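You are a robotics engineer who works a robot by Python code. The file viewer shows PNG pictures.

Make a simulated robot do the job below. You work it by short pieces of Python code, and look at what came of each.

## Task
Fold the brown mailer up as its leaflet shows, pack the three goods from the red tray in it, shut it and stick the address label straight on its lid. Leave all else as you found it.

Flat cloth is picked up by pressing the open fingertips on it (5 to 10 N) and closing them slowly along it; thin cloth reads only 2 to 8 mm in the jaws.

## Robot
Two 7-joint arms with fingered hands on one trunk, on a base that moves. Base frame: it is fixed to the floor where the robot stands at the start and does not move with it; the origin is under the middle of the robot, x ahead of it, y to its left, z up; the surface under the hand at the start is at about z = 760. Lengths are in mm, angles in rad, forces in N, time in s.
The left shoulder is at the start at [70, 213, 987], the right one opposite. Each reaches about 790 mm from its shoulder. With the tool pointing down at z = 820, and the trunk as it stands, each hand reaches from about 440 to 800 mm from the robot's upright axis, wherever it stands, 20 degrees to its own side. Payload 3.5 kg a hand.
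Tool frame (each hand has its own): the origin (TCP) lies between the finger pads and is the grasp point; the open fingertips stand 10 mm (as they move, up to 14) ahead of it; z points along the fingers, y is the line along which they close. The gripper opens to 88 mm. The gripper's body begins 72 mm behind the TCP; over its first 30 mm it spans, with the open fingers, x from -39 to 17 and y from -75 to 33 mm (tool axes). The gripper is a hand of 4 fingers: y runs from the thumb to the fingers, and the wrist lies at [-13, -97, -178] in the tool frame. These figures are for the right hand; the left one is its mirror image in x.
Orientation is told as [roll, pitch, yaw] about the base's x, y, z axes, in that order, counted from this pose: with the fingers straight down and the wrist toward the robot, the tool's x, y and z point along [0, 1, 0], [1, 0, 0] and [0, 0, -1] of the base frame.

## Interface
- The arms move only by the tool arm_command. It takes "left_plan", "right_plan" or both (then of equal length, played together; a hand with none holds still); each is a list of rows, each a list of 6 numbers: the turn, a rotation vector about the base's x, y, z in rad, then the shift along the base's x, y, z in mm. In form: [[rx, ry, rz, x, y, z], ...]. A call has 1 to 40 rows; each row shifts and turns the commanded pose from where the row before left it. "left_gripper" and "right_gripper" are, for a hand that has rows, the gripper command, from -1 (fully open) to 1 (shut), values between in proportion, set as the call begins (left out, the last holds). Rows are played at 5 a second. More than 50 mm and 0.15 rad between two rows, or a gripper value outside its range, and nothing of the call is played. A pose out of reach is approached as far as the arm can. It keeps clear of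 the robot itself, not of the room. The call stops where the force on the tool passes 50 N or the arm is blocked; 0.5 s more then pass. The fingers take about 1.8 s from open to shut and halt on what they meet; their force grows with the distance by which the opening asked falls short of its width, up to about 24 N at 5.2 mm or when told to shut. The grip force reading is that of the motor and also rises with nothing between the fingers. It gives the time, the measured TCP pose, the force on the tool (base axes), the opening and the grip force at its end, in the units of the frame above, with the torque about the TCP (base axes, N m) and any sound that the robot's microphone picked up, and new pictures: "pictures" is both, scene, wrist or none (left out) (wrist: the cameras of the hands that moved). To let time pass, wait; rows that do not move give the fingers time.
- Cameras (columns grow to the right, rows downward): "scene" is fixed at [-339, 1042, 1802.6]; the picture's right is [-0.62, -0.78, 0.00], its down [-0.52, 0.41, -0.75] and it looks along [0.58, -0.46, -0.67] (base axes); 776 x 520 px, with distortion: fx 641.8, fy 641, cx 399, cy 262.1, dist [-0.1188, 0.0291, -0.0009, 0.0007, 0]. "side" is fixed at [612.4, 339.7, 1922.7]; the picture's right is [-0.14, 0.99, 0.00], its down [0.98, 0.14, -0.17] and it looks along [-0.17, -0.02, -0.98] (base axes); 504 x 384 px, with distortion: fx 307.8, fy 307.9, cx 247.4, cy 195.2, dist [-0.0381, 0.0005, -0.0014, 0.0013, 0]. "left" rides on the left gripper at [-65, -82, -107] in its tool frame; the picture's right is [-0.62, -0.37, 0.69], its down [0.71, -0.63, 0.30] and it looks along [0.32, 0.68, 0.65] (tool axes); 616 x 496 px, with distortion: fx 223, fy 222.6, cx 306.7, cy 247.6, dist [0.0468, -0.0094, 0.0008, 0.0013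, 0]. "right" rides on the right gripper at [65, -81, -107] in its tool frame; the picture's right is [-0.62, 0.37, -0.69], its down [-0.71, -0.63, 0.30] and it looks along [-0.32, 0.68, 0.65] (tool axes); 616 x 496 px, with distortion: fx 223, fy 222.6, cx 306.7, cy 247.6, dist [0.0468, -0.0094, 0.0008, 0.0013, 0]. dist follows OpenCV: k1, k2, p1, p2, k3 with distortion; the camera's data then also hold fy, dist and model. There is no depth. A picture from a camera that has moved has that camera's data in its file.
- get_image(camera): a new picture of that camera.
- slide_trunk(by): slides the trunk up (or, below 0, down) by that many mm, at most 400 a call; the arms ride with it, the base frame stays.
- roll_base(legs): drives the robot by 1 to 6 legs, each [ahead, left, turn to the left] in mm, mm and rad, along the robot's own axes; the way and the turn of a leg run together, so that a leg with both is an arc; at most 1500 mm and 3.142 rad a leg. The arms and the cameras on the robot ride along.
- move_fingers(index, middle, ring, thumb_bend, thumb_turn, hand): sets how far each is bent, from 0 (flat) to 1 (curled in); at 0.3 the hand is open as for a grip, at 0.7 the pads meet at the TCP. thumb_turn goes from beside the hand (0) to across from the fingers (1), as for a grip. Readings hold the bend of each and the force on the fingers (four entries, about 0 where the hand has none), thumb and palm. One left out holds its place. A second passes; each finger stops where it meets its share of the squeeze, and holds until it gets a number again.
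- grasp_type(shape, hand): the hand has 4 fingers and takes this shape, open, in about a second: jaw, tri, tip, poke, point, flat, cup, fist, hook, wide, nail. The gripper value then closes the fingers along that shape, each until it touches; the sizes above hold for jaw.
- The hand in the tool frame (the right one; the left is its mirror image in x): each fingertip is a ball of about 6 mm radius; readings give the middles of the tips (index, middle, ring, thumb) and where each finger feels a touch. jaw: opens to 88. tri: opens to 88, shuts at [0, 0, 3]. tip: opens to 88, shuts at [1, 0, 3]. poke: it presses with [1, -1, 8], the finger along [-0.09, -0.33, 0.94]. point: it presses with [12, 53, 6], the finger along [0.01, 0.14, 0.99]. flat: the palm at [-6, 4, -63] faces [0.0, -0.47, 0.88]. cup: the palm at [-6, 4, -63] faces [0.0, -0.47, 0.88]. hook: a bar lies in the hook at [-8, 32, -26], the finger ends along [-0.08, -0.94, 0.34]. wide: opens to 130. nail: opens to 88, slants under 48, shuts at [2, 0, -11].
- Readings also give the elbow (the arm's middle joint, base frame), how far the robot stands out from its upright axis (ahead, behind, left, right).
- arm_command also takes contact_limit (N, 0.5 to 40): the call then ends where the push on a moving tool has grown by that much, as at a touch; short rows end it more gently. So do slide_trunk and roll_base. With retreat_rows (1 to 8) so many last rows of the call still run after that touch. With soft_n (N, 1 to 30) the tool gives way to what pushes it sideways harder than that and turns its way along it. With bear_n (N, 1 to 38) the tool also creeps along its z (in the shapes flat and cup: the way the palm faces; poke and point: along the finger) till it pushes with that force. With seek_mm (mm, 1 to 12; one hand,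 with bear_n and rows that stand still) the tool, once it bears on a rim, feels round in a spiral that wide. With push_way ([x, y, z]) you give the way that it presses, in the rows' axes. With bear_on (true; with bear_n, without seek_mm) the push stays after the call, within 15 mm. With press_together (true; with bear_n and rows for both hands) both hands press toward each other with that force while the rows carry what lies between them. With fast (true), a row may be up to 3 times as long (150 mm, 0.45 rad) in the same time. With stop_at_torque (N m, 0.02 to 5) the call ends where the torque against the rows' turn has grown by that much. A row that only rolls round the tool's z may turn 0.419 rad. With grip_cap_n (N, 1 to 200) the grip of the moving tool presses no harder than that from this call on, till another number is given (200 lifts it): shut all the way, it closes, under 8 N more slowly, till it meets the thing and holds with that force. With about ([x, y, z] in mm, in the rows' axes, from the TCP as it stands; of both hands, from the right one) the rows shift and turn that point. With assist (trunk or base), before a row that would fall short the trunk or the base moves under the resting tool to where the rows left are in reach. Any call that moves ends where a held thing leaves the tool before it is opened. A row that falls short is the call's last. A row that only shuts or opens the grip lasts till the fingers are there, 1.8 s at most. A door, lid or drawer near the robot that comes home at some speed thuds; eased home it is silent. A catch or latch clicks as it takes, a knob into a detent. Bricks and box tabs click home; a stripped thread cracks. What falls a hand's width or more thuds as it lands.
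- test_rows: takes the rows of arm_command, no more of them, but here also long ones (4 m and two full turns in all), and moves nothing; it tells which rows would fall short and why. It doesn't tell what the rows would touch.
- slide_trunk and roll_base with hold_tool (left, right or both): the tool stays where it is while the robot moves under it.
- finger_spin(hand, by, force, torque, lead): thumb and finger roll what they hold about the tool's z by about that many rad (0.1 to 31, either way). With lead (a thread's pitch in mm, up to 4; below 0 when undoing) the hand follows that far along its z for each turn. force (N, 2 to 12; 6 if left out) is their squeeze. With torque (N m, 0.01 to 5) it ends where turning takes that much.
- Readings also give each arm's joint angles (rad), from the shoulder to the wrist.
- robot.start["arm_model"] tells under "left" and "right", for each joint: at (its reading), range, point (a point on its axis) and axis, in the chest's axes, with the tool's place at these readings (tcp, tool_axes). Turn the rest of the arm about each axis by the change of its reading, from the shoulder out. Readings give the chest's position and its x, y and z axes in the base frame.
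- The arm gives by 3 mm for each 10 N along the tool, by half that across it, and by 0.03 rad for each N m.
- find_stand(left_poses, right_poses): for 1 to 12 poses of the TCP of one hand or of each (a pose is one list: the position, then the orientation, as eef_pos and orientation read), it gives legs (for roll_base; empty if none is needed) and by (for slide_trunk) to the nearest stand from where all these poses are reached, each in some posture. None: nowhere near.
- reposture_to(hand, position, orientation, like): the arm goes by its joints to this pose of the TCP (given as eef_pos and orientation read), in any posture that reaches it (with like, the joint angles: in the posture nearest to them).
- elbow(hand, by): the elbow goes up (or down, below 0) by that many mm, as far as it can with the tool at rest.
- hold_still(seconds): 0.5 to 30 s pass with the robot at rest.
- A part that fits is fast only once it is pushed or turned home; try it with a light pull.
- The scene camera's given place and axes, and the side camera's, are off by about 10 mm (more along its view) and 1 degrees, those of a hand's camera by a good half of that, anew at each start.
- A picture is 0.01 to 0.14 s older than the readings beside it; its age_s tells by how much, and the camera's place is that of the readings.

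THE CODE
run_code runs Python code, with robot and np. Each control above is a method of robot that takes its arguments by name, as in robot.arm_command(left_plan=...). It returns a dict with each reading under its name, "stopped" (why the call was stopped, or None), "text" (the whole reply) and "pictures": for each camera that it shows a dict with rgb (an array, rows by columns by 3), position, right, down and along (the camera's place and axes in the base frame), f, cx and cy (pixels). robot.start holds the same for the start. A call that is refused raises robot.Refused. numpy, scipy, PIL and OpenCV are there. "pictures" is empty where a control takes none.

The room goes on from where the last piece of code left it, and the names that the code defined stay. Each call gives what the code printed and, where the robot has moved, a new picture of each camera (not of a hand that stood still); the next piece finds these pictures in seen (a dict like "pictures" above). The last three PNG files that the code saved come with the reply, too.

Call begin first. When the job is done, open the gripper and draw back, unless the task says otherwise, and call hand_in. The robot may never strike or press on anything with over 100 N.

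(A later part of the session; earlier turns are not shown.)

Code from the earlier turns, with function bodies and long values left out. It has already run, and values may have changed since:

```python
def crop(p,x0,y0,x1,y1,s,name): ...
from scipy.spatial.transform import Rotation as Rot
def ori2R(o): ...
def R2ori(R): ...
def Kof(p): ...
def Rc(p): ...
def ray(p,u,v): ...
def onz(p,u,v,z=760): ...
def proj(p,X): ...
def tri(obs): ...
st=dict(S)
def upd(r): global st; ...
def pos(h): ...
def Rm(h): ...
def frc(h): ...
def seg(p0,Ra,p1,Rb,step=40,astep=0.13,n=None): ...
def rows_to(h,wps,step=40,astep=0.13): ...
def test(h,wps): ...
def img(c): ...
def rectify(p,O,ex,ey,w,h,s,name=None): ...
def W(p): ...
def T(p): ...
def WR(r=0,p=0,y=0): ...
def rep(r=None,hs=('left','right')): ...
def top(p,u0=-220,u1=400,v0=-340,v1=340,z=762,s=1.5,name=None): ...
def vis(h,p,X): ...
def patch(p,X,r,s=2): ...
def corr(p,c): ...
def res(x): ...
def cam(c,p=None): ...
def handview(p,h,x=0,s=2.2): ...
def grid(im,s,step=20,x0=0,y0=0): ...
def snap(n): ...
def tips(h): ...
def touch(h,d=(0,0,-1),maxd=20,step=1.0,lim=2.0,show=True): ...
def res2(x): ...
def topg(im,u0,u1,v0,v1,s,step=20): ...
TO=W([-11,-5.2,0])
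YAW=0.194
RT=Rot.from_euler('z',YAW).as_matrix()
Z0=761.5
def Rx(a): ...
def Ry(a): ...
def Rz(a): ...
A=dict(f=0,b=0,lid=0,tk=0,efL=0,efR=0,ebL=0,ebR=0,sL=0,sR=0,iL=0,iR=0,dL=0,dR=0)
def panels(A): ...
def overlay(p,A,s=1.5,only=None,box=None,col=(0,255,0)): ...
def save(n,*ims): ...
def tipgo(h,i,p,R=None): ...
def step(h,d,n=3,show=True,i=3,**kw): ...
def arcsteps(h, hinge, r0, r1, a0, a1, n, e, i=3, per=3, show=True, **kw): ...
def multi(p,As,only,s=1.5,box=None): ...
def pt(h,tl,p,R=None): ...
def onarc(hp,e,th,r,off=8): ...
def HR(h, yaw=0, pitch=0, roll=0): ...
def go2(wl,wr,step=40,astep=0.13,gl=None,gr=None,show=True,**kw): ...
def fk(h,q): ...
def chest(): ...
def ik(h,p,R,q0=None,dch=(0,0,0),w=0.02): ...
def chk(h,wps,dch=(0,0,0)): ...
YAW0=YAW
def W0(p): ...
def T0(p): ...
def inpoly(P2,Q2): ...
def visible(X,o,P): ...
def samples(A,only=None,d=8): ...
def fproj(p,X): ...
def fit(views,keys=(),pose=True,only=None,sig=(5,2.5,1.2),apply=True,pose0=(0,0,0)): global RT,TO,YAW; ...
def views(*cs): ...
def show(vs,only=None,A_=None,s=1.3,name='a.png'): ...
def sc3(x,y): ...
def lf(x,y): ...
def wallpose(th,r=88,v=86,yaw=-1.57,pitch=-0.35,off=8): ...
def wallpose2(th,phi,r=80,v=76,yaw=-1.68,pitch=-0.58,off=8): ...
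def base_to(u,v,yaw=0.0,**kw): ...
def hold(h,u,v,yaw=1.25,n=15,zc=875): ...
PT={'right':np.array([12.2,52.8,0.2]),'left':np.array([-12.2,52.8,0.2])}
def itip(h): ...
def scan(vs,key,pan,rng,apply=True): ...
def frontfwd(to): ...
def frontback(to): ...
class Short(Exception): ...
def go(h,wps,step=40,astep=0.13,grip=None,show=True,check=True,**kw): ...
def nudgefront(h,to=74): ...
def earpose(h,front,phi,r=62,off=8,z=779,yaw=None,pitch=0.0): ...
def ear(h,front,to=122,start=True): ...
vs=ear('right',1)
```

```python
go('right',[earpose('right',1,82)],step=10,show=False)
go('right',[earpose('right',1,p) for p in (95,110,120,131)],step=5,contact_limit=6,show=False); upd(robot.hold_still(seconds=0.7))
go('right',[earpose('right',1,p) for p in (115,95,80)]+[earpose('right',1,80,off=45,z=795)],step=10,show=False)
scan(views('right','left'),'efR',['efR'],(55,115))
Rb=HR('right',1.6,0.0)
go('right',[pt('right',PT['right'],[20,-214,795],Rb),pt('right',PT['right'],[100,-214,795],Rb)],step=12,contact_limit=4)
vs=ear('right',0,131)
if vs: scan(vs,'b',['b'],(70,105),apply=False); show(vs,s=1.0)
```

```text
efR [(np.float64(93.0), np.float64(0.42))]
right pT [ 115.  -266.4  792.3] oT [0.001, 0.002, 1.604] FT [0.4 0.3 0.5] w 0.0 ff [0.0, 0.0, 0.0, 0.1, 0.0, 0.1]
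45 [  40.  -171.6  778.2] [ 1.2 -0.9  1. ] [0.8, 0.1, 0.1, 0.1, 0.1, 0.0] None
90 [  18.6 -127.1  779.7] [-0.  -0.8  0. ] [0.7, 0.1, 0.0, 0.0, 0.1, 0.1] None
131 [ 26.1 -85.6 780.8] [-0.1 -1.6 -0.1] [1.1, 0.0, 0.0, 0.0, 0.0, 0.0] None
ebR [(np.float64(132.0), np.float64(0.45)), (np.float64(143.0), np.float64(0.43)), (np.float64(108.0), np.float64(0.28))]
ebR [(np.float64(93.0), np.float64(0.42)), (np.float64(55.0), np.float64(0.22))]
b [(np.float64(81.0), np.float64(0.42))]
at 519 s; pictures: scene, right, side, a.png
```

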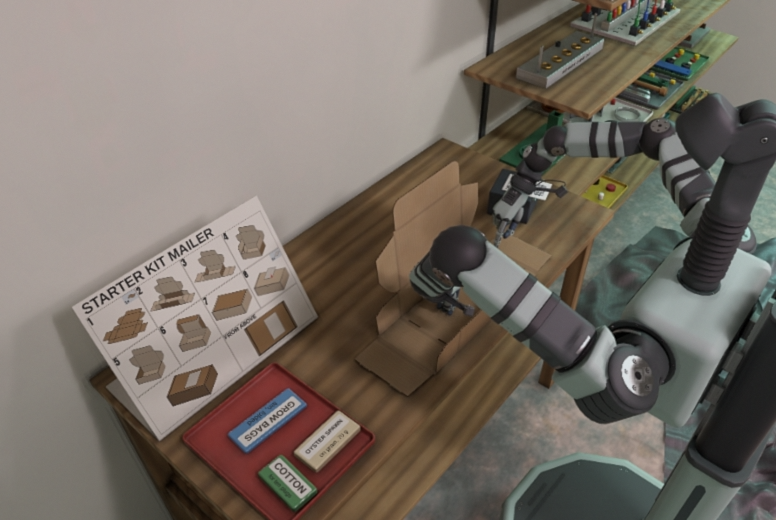

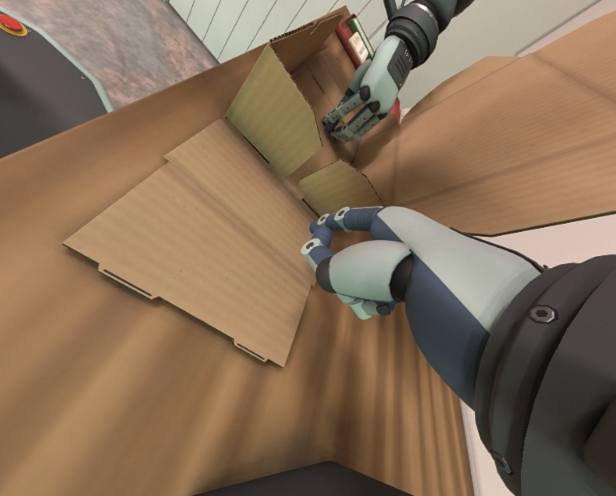

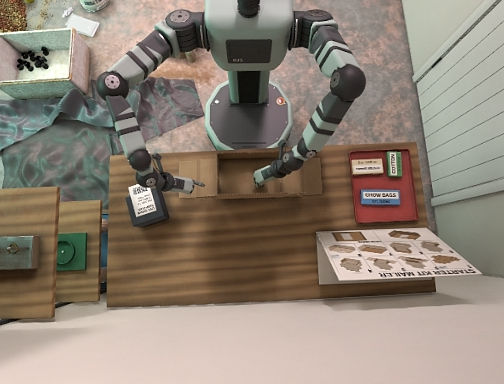

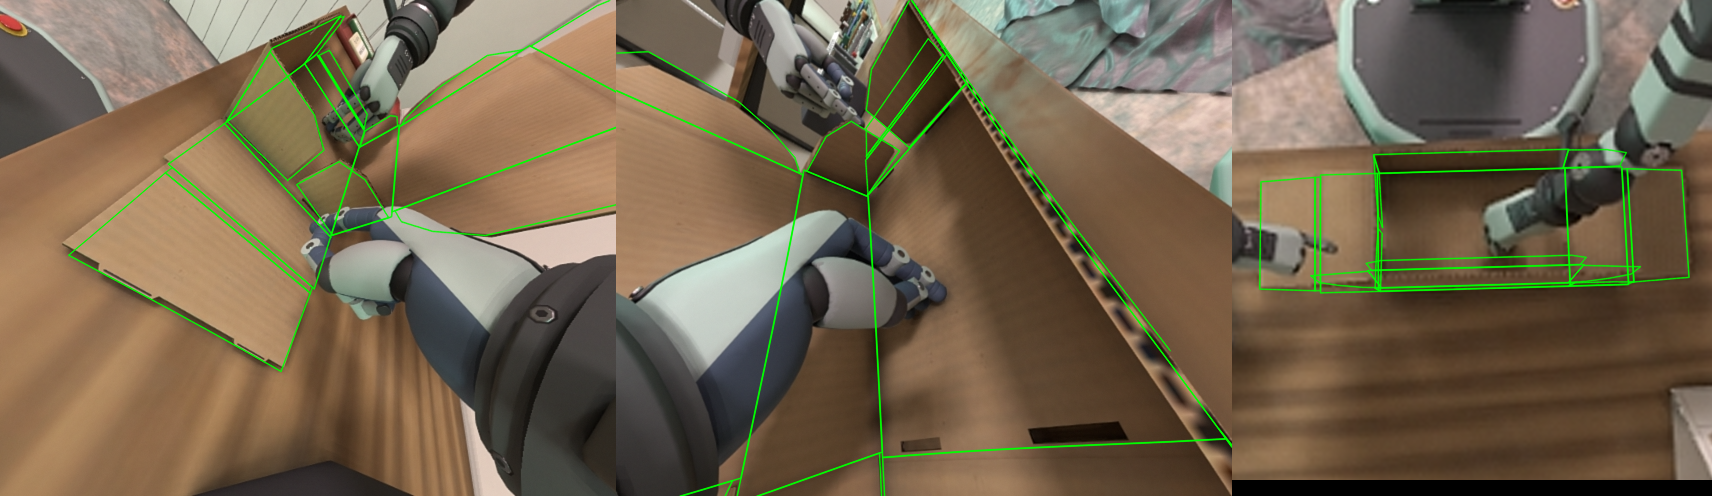

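```python
go('right',[(pos('right')+RT@[-20,0,95],HR('right',1.25,0))],step=25,show=False)
go('left',[(pos('left')+[0,0,105],None),(W([-50,230,885]),HR('left',-1.25,0))],step=25,show=False)
upd(robot.grasp_type(shape='point',hand='left'))
hold('right',5,-45)
print(st['left_fingertips'])
vs=views('right','left','scene'); fit(vs,['b','lid','f'],sig=(2.5,1.2))
go('left',[earpose('left',1,0,off=22,z=862)],step=20,show=False)
vs=ear('left',1,128)
if vs: scan(vs,'f',['f'],(78,105),apply=False); show(vs,s=1.0)
```

```text
right pT [  7.  -42.7 771.7] oT [-0.012, -0.013, 1.245] FT [ 3.1  0.7 16.1] w 0.1 ff [15.0, 26.7, 0.0, 0.0, 0.1, 0.1]
[[-11.9, 51.6, -0.2], [7.8, -6.3, -47.7], [21.2, -8.3, -53.0], [-15.0, 25.7, -22.3]]
fit du,dv -1.0 1.8 dyaw 0.003 {'b': 87.2, 'lid': -5.4, 'f': 87.6} score 0.35
box in table frame [-94.2  -3.4] -0.014
45 [-40.1 171.5 779.8] [-0.2  1.3  0.7] [0.9, 0.0, 0.0, 0.0, 0.0, 0.0] None
90 [-17.4 126.4 779.8] [-0.4  1.1  0.1] [0.6, 0.0, 0.1, 0.0, 0.0, 0.0] None
128 [-26.4  88.1 776.8] [0.6 1.2 0.2] [0.8, 0.1, 0.0, 0.1, 0.0, 0.0] None
efL [(np.float64(125.0), np.float64(0.43)), (np.float64(95.0), np.float64(0.34))]
efL [(np.float64(85.0), np.float64(0.48))]
f [(np.float64(89.0), np.float64(0.6)), (np.float64(102.0), np.float64(0.36)), (np.float64(79.0), np.float64(0.33))]
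at 557 s; pictures: scene, right, left, side, a.png
```

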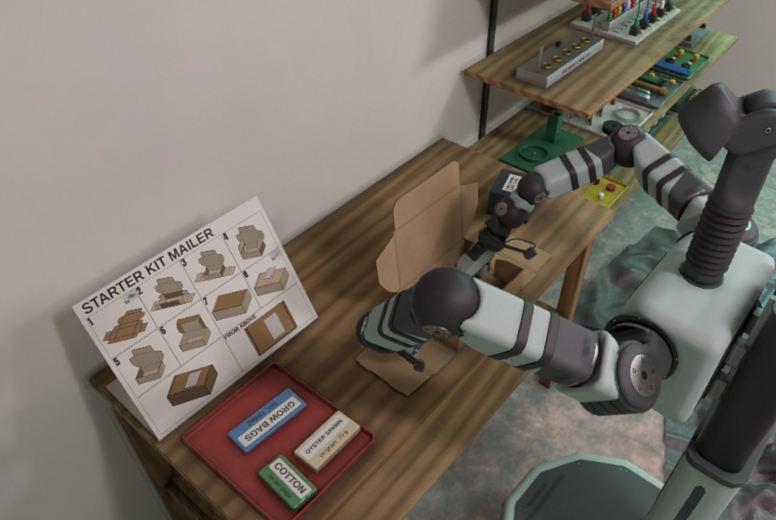

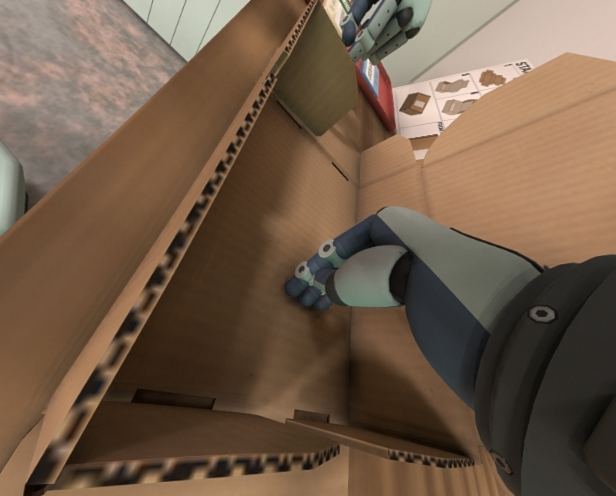

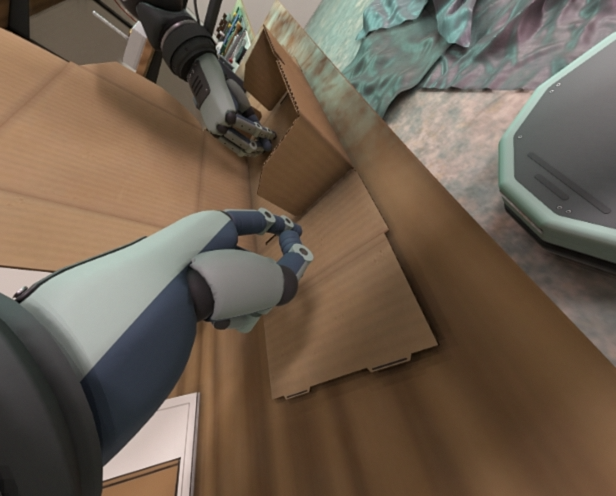

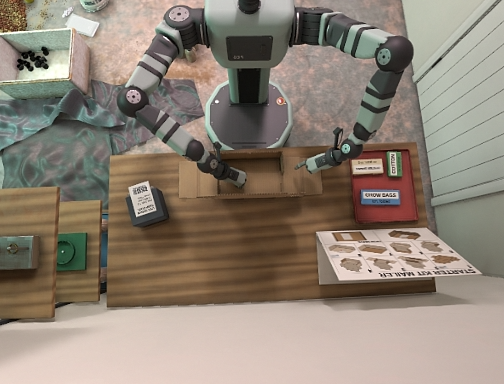

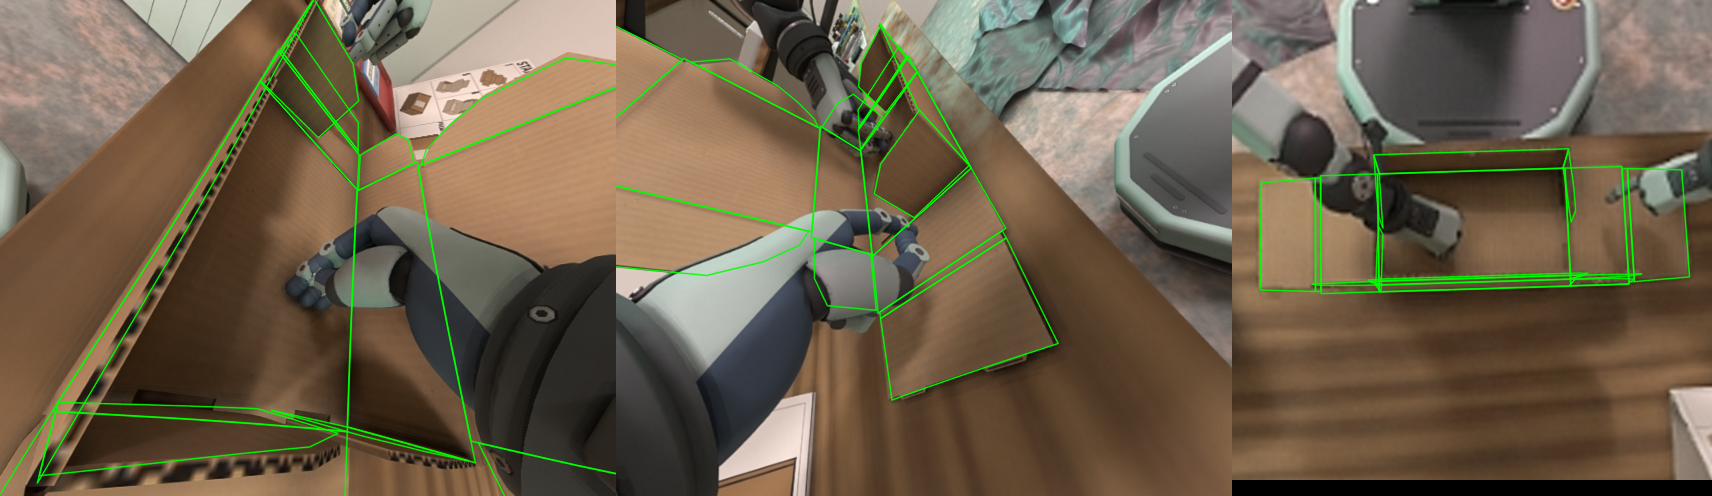

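```python
go('left',[earpose('left',1,82)],step=10,show=False)
go('left',[earpose('left',1,p) for p in (95,110,122,133)],step=5,contact_limit=6,show=False); upd(robot.hold_still(seconds=0.7))
go('left',[earpose('left',1,p) for p in (115,95,80)]+[earpose('left',1,80,off=45,z=795)],step=10,show=False)
scan(views('right','left'),'efL',['efL'],(55,115))
Rb=HR('left',-1.6,0.0)
go('left',[pt('left',PT['left'],[20,216,795],Rb),pt('left',PT['left'],[100,216,795],Rb)],step=12,contact_limit=4)
vs=ear('left',0,132)
if vs: scan(vs,'b',['b'],(70,105),apply=False); show(vs[:2],s=1.0)
```

```text
efL [(np.float64(93.0), np.float64(0.39)), (np.float64(73.0), np.float64(0.26))]
left pT [112.9 271.1 794.8] oT [-0.002, -0.002, -1.593] FT [ 1.4  1.  -0.2] w 80.8 ff [0.0, 0.1, 0.1, 0.1, 0.0, 0.0]
45 [ 40.  171.8 777.4] [ 0.3  0.4 -0.7] [0.8, 0.0, 0.0, 0.0, 0.0, 0.0] None
90 [ 17.9 128.5 781.4] [-0.3  1.6 -0.4] [0.7, 0.1, 0.0, 0.0, 0.0, 0.1] None
132 [ 28.4  84.5 778.2] [-0.8  0.8 -0.6] [1.0, 0.1, 0.0, 0.0, 0.0, 0.1] None
ebL [(np.float64(143.0), np.float64(0.36)), (np.float64(96.0), np.float64(0.25))]
ebL [(np.float64(87.0), np.float64(0.34)), (np.float64(99.0), np.float64(0.33))]
b [(np.float64(83.0), np.float64(0.46))]
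at 598 s; pictures: scene, left, side, a.png
```

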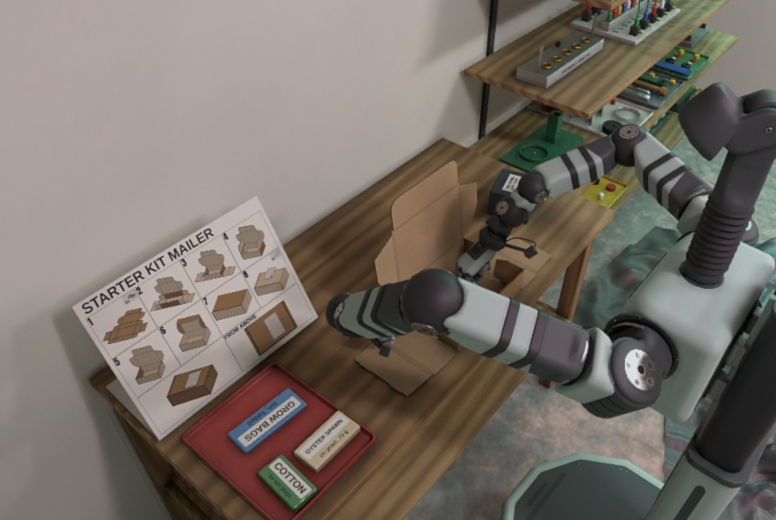

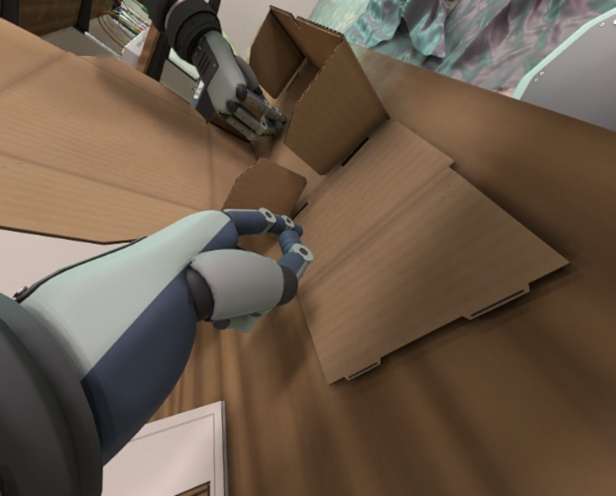

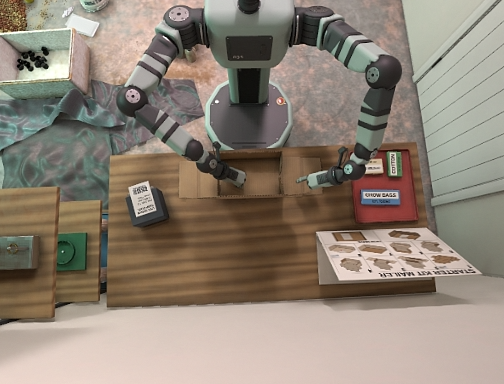

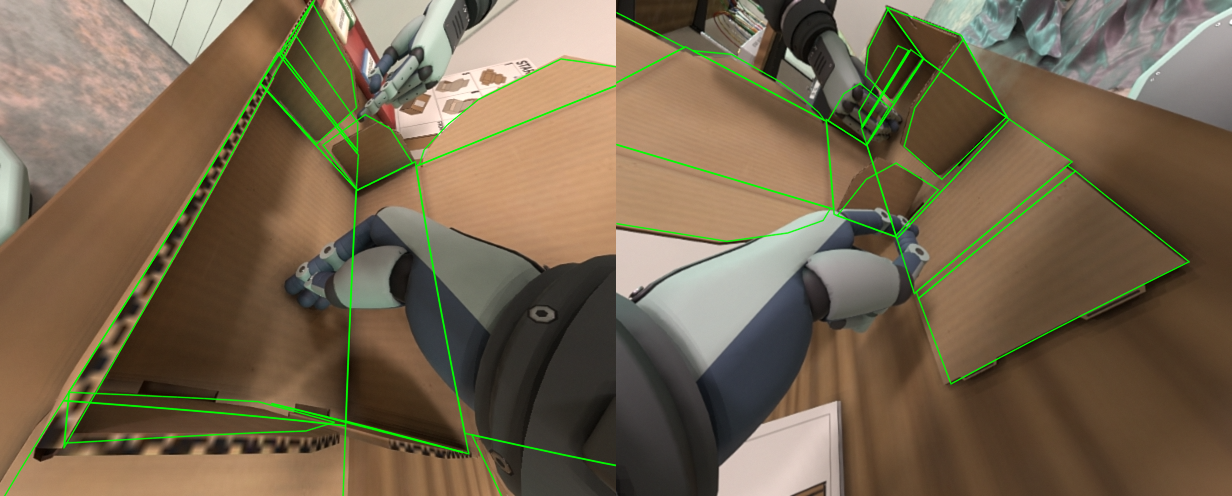

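```python
A.update(ebL=95,b=83,lid=-1)
go('left',[(pos('left')+RT@[-30,20,70],None),pt('left',PT['left'],[-30,230,900],HR('left',-0.7,0.0))],step=25,show=False)
r=upd(robot.arm_command(right_plan=[[0]*6]*4,bear_n=6))
r=upd(robot.arm_command(right_plan=[[0,0,0,*(RT@[-4,0,0])]]*17,bear_n=6)); rep(r,('right',))
go('right',[(pos('right')+[0,0,12],None)],step=6,show=False)
vs=views('right','left','scene'); fit(vs,[],pose0=(-66,0,0)); show(vs,s=1.0)
```

```text
right pT [-62.  -47.1 771.6] oT [-0.005, -0.005, 1.24] FT [ 1.4 -0.7  6.7] w 0.1 ff [9.4, 0.0, 0.1, 0.0, 0.4, 0.0]
fit du,dv -41.5 -1.4 dyaw 0.041 {} score 0.13
box in table frame [-135.7   -4.1] 0.027
at 609 s; pictures: scene, right, left, side, a.png
```

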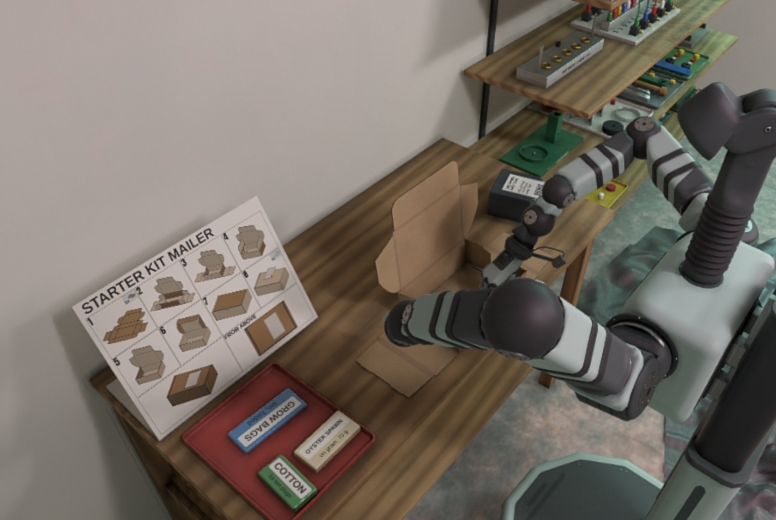

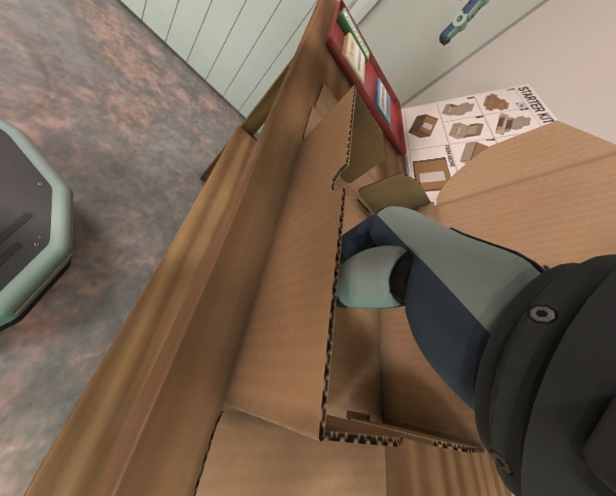

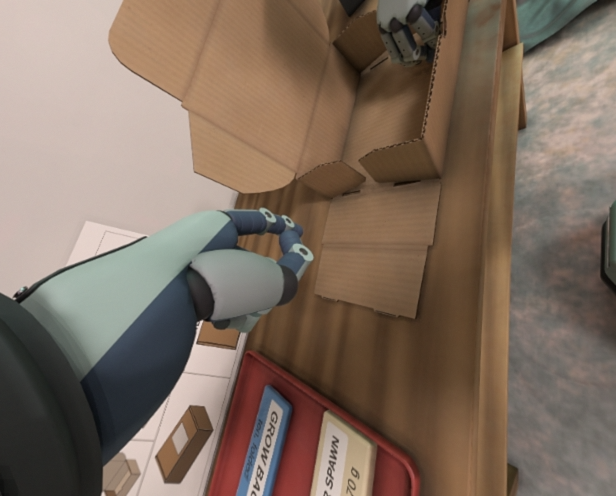

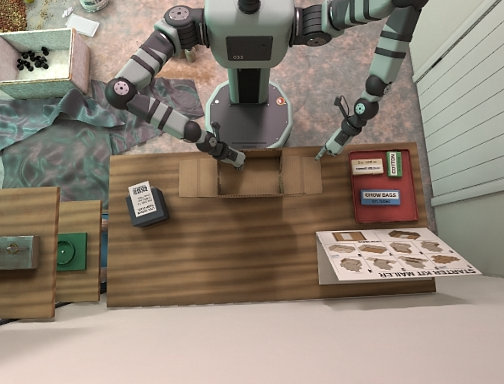

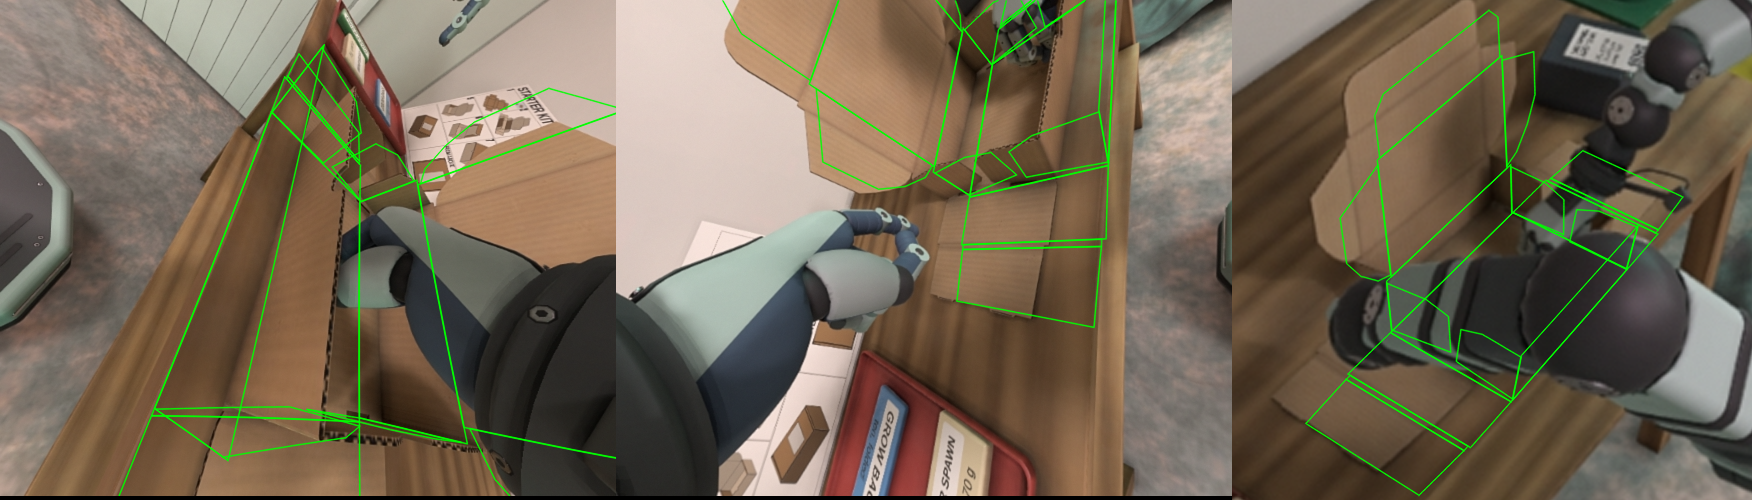

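```python
def setframe(u,v,yaw):
    global TO,YAW,RT
    TO=W0([u,v,0]);YAW=YAW0+yaw;RT=Rot.from_euler('z',YAW).as_matrix()
setframe(-94.2,-3.4,-0.014)
fit(vs,['f','b','lid'],sig=(2.5,1.2))
Rt=RT@Ry(14)@RT.T@WR(0,0,1.57)
go('right',[(W([-45,-40,781]),None),(W([-50,0,781]),Rt)],step=10,astep=0.08,contact_limit=5)
go('right',[(W([-133,0,779]),Rt)],step=5,contact_limit=5)
go('right',[(W([-110,0,785]),Rt)],step=10,show=False)
vs=views('right','left','scene'); fit(vs,[],pose0=(-66,0,0)); fit(vs,['f','b','lid'],sig=(2.5,1.2)); show(vs,s=1.0)
```

```text
fit du,dv -3.0 -1.0 dyaw 0.001 {'f': 86.2, 'b': 81.2, 'lid': 1.8} score 0.35
box in table frame [-97.2  -4.3] -0.013
right pT [-47.6   2.  779.5] oT [0.241, 0.0, 1.574] FT [-0.6  0.9 -0.4] w 0.1 ff [0.0, 0.0, 0.0, 0.0, 0.0, 0.1]
right pT [-132.5   -0.8  779.1] oT [0.24, -0.001, 1.572] FT [ 0.5 -0.3  0.2] w 0.1 ff [0.0, 0.0, 0.0, 0.0, 0.1, 0.0]
fit du,dv -65.1 -1.1 dyaw 0.004 {} score 0.37
box in table frame [-162.3   -4.6] -0.008
fit du,dv 0.2 0.4 dyaw -0.001 {'f': 84.0, 'b': 84.9, 'lid': -4.1} score 0.38
box in table frame [-162.1   -4.2] -0.009
at 620 s; pictures: scene, right, side, a.png
```

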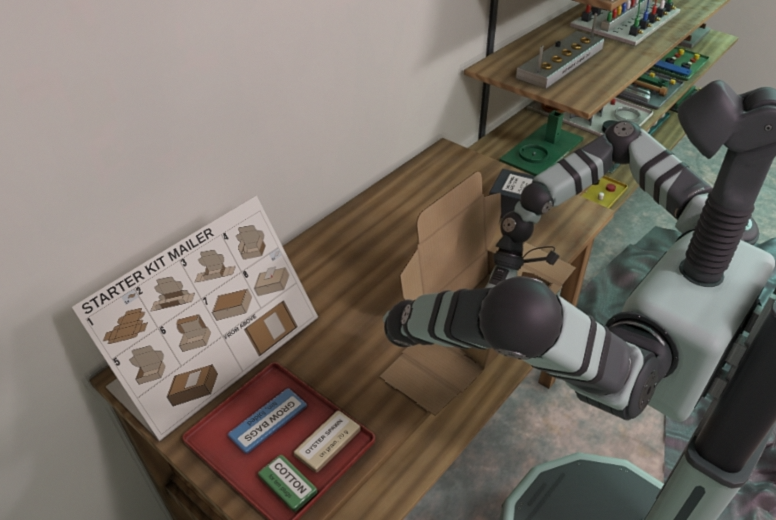

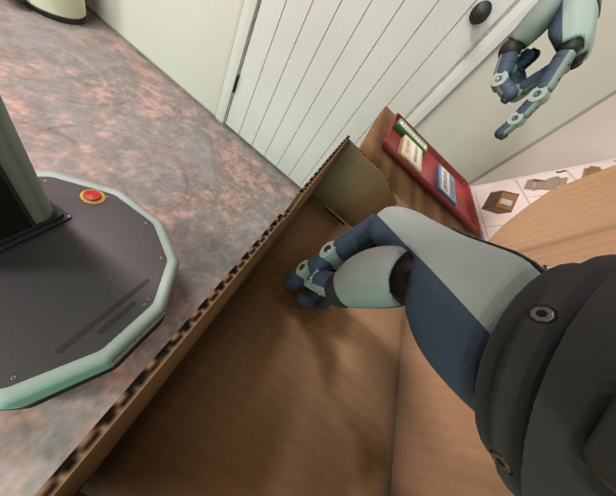

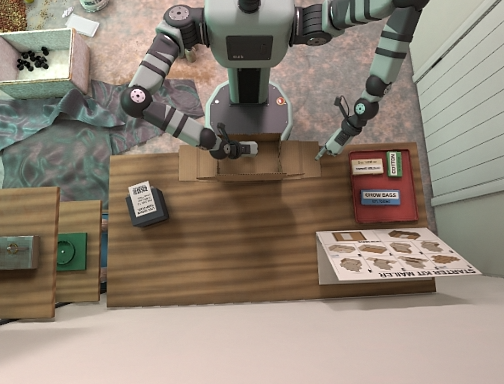

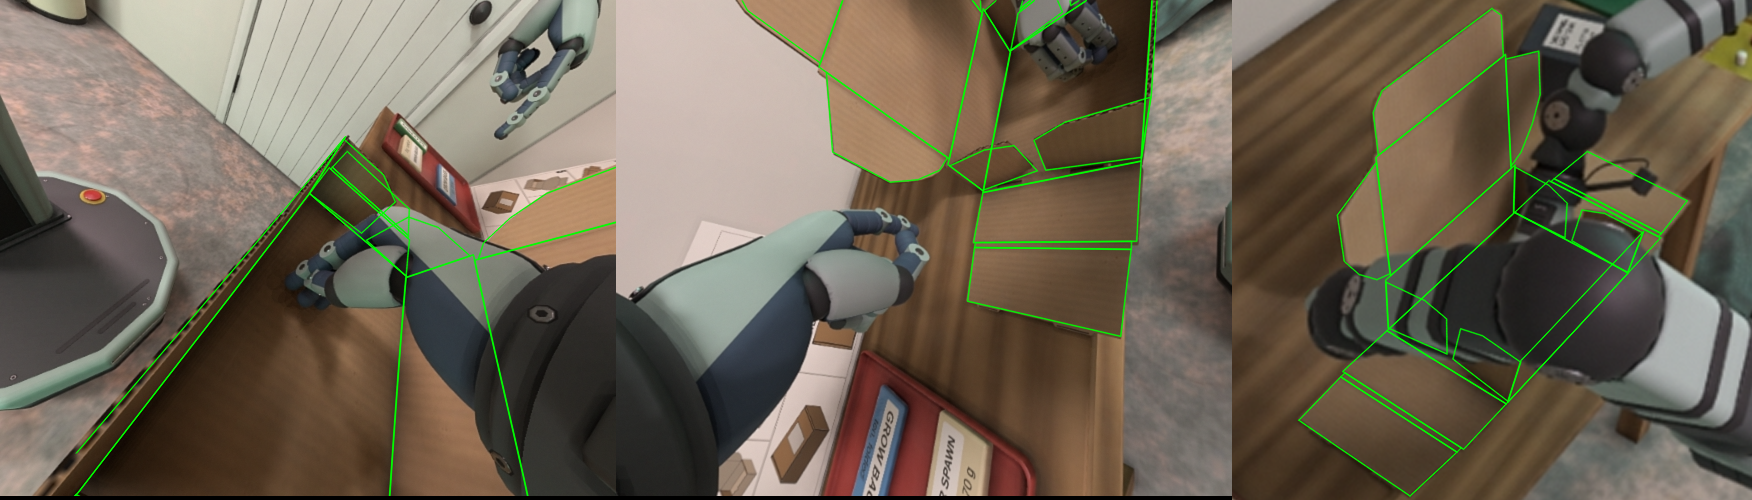

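```python
sd_=cam('side')
for u,v in ((165,55),(198,58),(198,30),(165,30)): print(T0(onz(sd_,u,v,0)),T0(onz(sd_,u,v,150)))
print('robot',T0([*st['robot x, y, heading'][:2],0]))
go('right',[(W([-10,-30,790]),WR(0,0,1.35)),(W([-10,-30,890]),WR(0,0,1.25))],step=20,show=False)
go('left',[(W([-60,260,960]),HR('left',-1.3,0.5))],show=False)
pl=cam('left');pr=cam('right')
crop(sd_,120,0,380,160,4,'a.png')
```

```text
[-1173.7  -543.6     0. ] [-1068.7  -502.8   150. ]
[-1137.4  -313.1     0. ] [-1035.3  -290.3   150. ]
[-1358.8  -310.7     0. ] [-1239.4  -288.1   150. ]
[-1372.6  -545.9     0. ] [-1252.2  -504.9   150. ]
robot [-589.3   15.1    0. ]
at 627 s; pictures: scene, right, left, side, a.png
```

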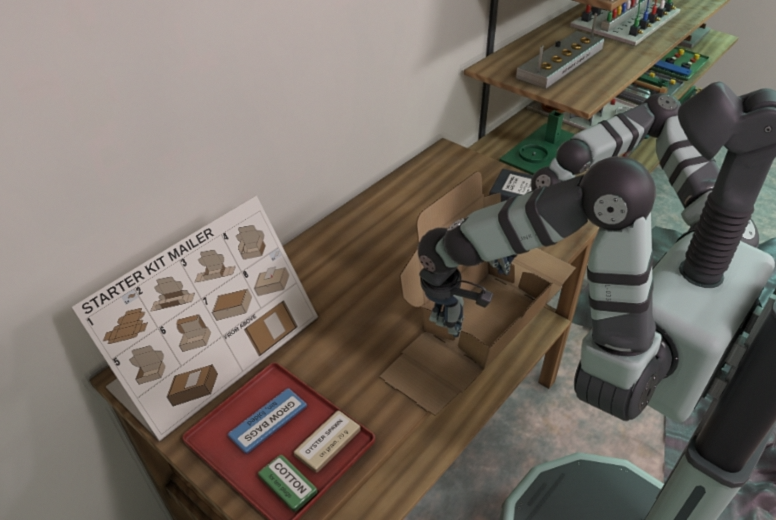

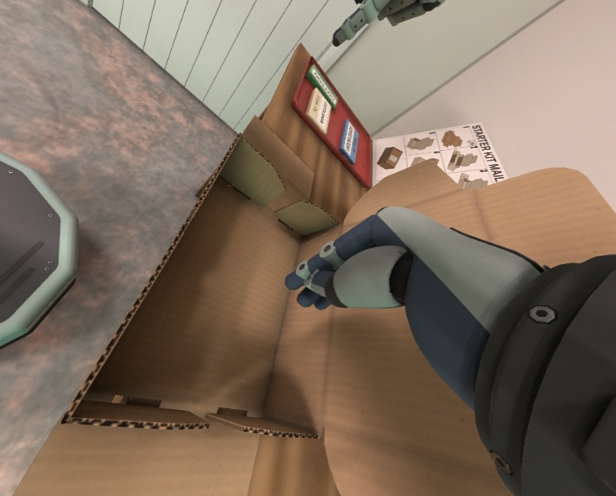

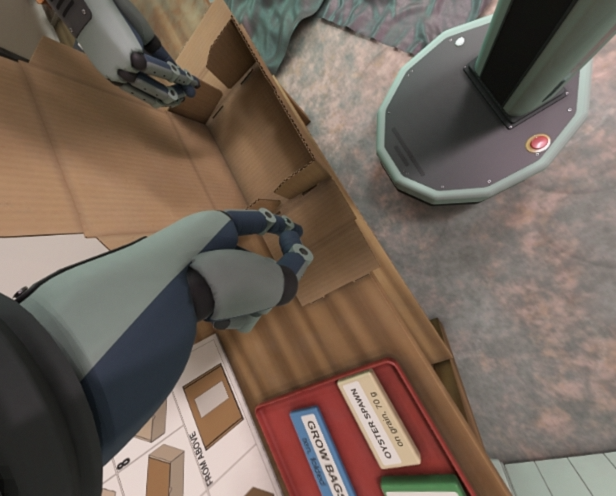

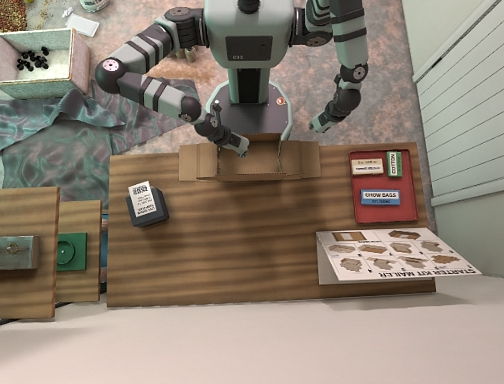

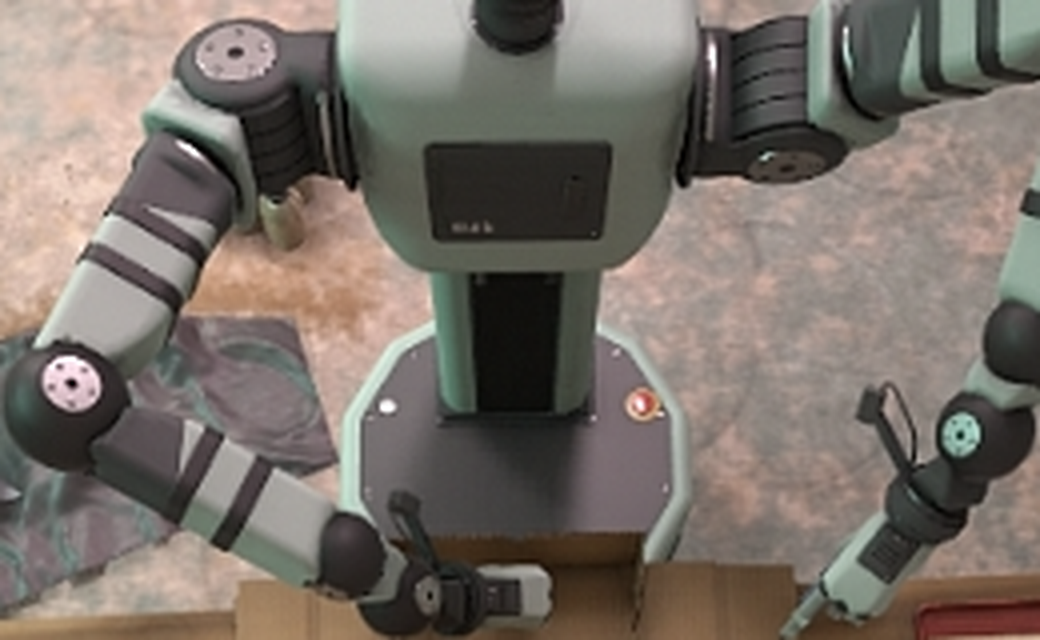

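```python
base_to(-562,0)
go('right',[(W([-20,-30,885]),WR(0,0,1.25))],show=False)
hold('right',5,-30)
def sidelift(h,al,u=-66,r=60,off=9):
    s=1 if h=='left' else -1
    return pt(h,PT[h],onarc([u,s*122.5,Z0],[0,s,0],al,r,off),HR(h,-s*0.15,-0.7))
Rl=HR('left',-0.15,-0.7)
go('left',[pt('left',PT['left'],[-105,200,870],HR('left',-0.5,-0.2)),pt('left',PT['left'],[-105,185,800],Rl),pt('left',PT['left'],[-105,183,738],Rl)],step=25)
vs=views('right','left','scene'); fit(vs,[],sig=(4,2.5,1.2)); show(vs,s=1.0); print(tips('left'))
```

```text
base [-564.2   -1.1    0. ] 0.001 None
right pT [  3.9 -27.3 768.6] oT [-0.004, -0.009, 1.255] FT [-2.9  0.5 14.8] w 0.1 ff [18.6, 0.1, 0.0, 0.0, 0.0, 0.0]
left pT [-142.8  201.   704.2] oT [-0.007, -0.7, -0.147] FT [ 0.2 -0.  -0.7] w 80.5 ff [0.1, 0.1, 0.0, 0.1, 0.0, 0.1]
fit du,dv 0.4 1.6 dyaw -0.004 {} score 0.45
box in table frame [-161.7   -2.6] -0.013
[[-105.7  180.6  738.1]
 [-178.   211.8  736.6]
 [-181.   225.8  739.3]
 [-141.   183.3  737.9]]
at 643 s; pictures: scene, right, left, side, a.png
```

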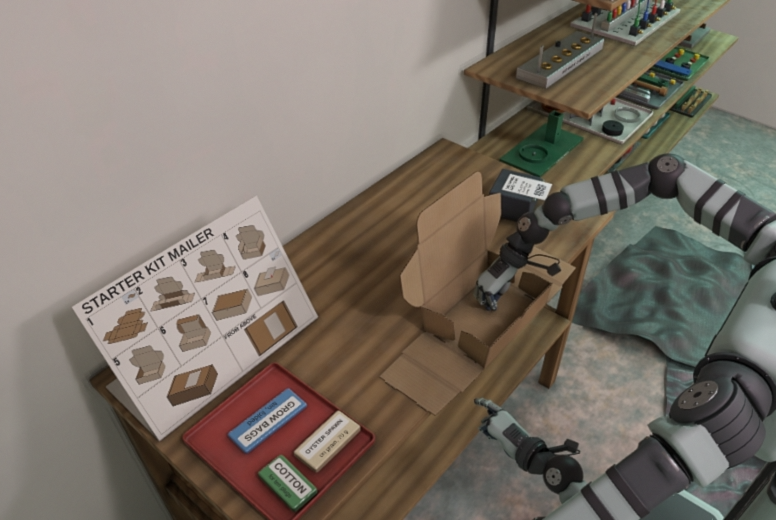

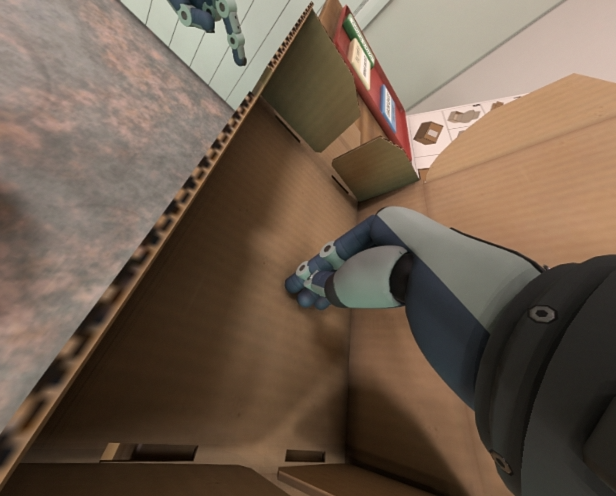

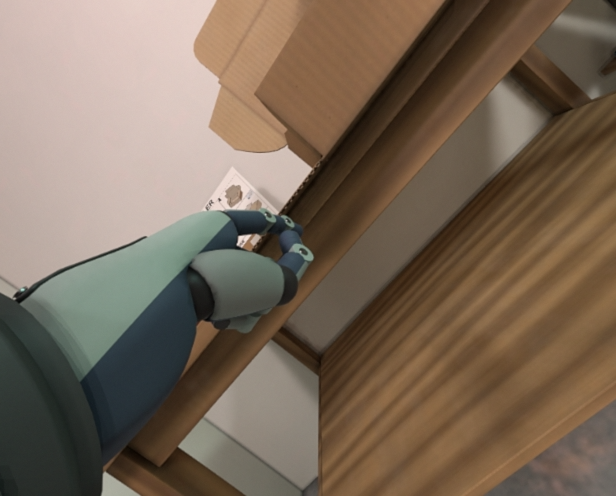

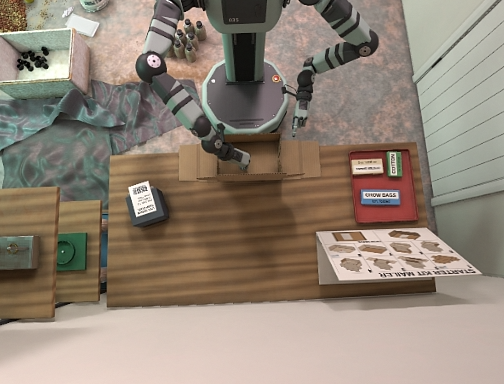

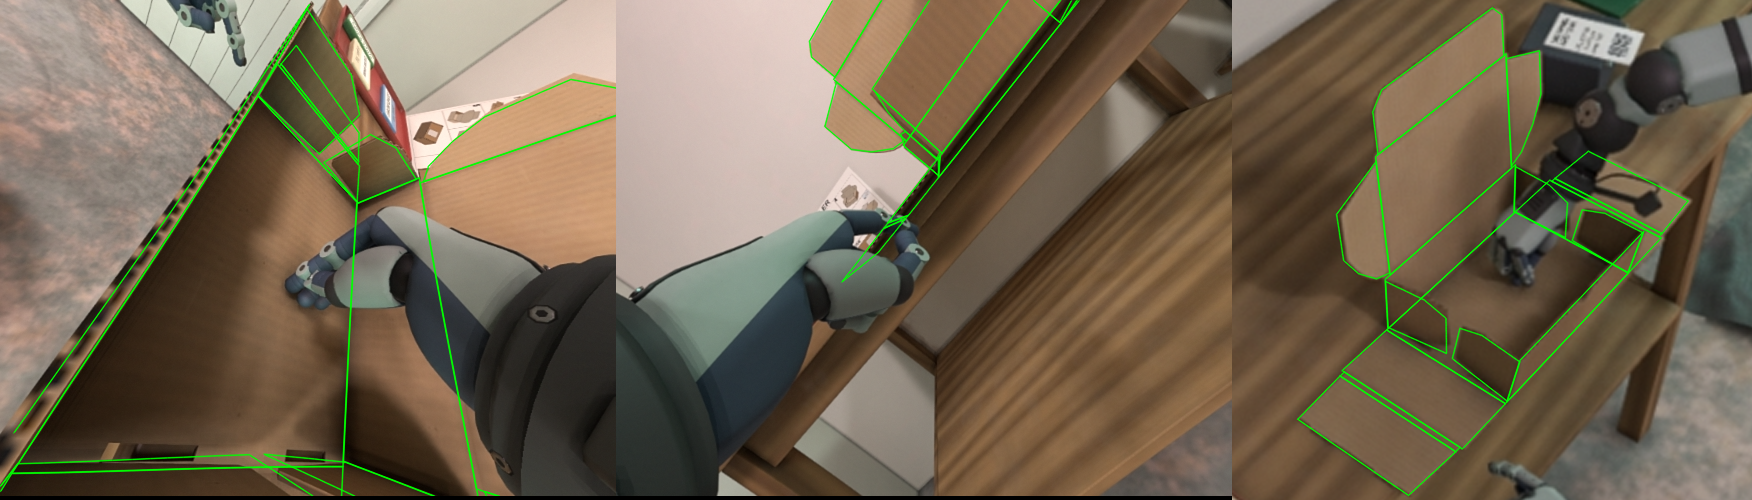

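```python
rep()
def raiseside(h):
    s=1 if h=='left' else -1; R=HR(h,-s*0.15,-0.7)
    r=go(h,[pt(h,PT[h],[-67,s*183,738],R)],step=6,contact_limit=4,show=False); print(tips(h)[0],r['stopped'])
    if r['stopped']: return
    for als,u in (((0,10,20,30),-67),((40,50,60),-63),((70,80,86,91),-61)):
        r=go(h,[sidelift(h,a,u) for a in als],step=5,contact_limit=7,show=False)
        print(als[-1],tips(h)[0],RT.T@frc(h),st[h+'_finger forces'],r['stopped'])
        if r['stopped']: return
raiseside('left')
A['sL']=90
vs=views('right','left','scene'); scan(vs,'sL',['sL','iL'],(30,100)); show(vs,s=1.0)
```

```text
left pT [-144.   198.7  704.2] oT [-0.007, -0.7, -0.143] FT [ 0.2 -0.  -0.7] w 80.5 ff [0.1, 0.1, 0.0, 0.1, 0.0, 0.1]
right pT [  3.9 -28.8 768.6] oT [-0.004, -0.008, 1.259] FT [-3.6  1.3 15.1] w 0.1 ff [18.8, 0.0, 0.0, 0.0, 0.1, 0.0]
[-66.6 181.8 736.5] None
30 [-68.  180.4 785. ] [-1.3  0.2 -3. ] [2.6, 0.0, 0.1, 0.1, 0.1, 0.0] None
60 [-63.7 161.8 808.8] [-0.6  1.3 -1.9] [1.9, 0.1, 0.0, 0.0, 0.0, 0.0] None
91 [-61.  130.7 823. ] [-0.8  1.5 -0.3] [1.6, 0.0, 0.0, 0.1, 0.0, 0.0] None
sL [(np.float64(89.0), np.float64(0.41)), (np.float64(56.0), np.float64(0.4)), (np.float64(69.0), np.float64(0.27))]
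at 657 s; pictures: scene, left, side, a.png
```

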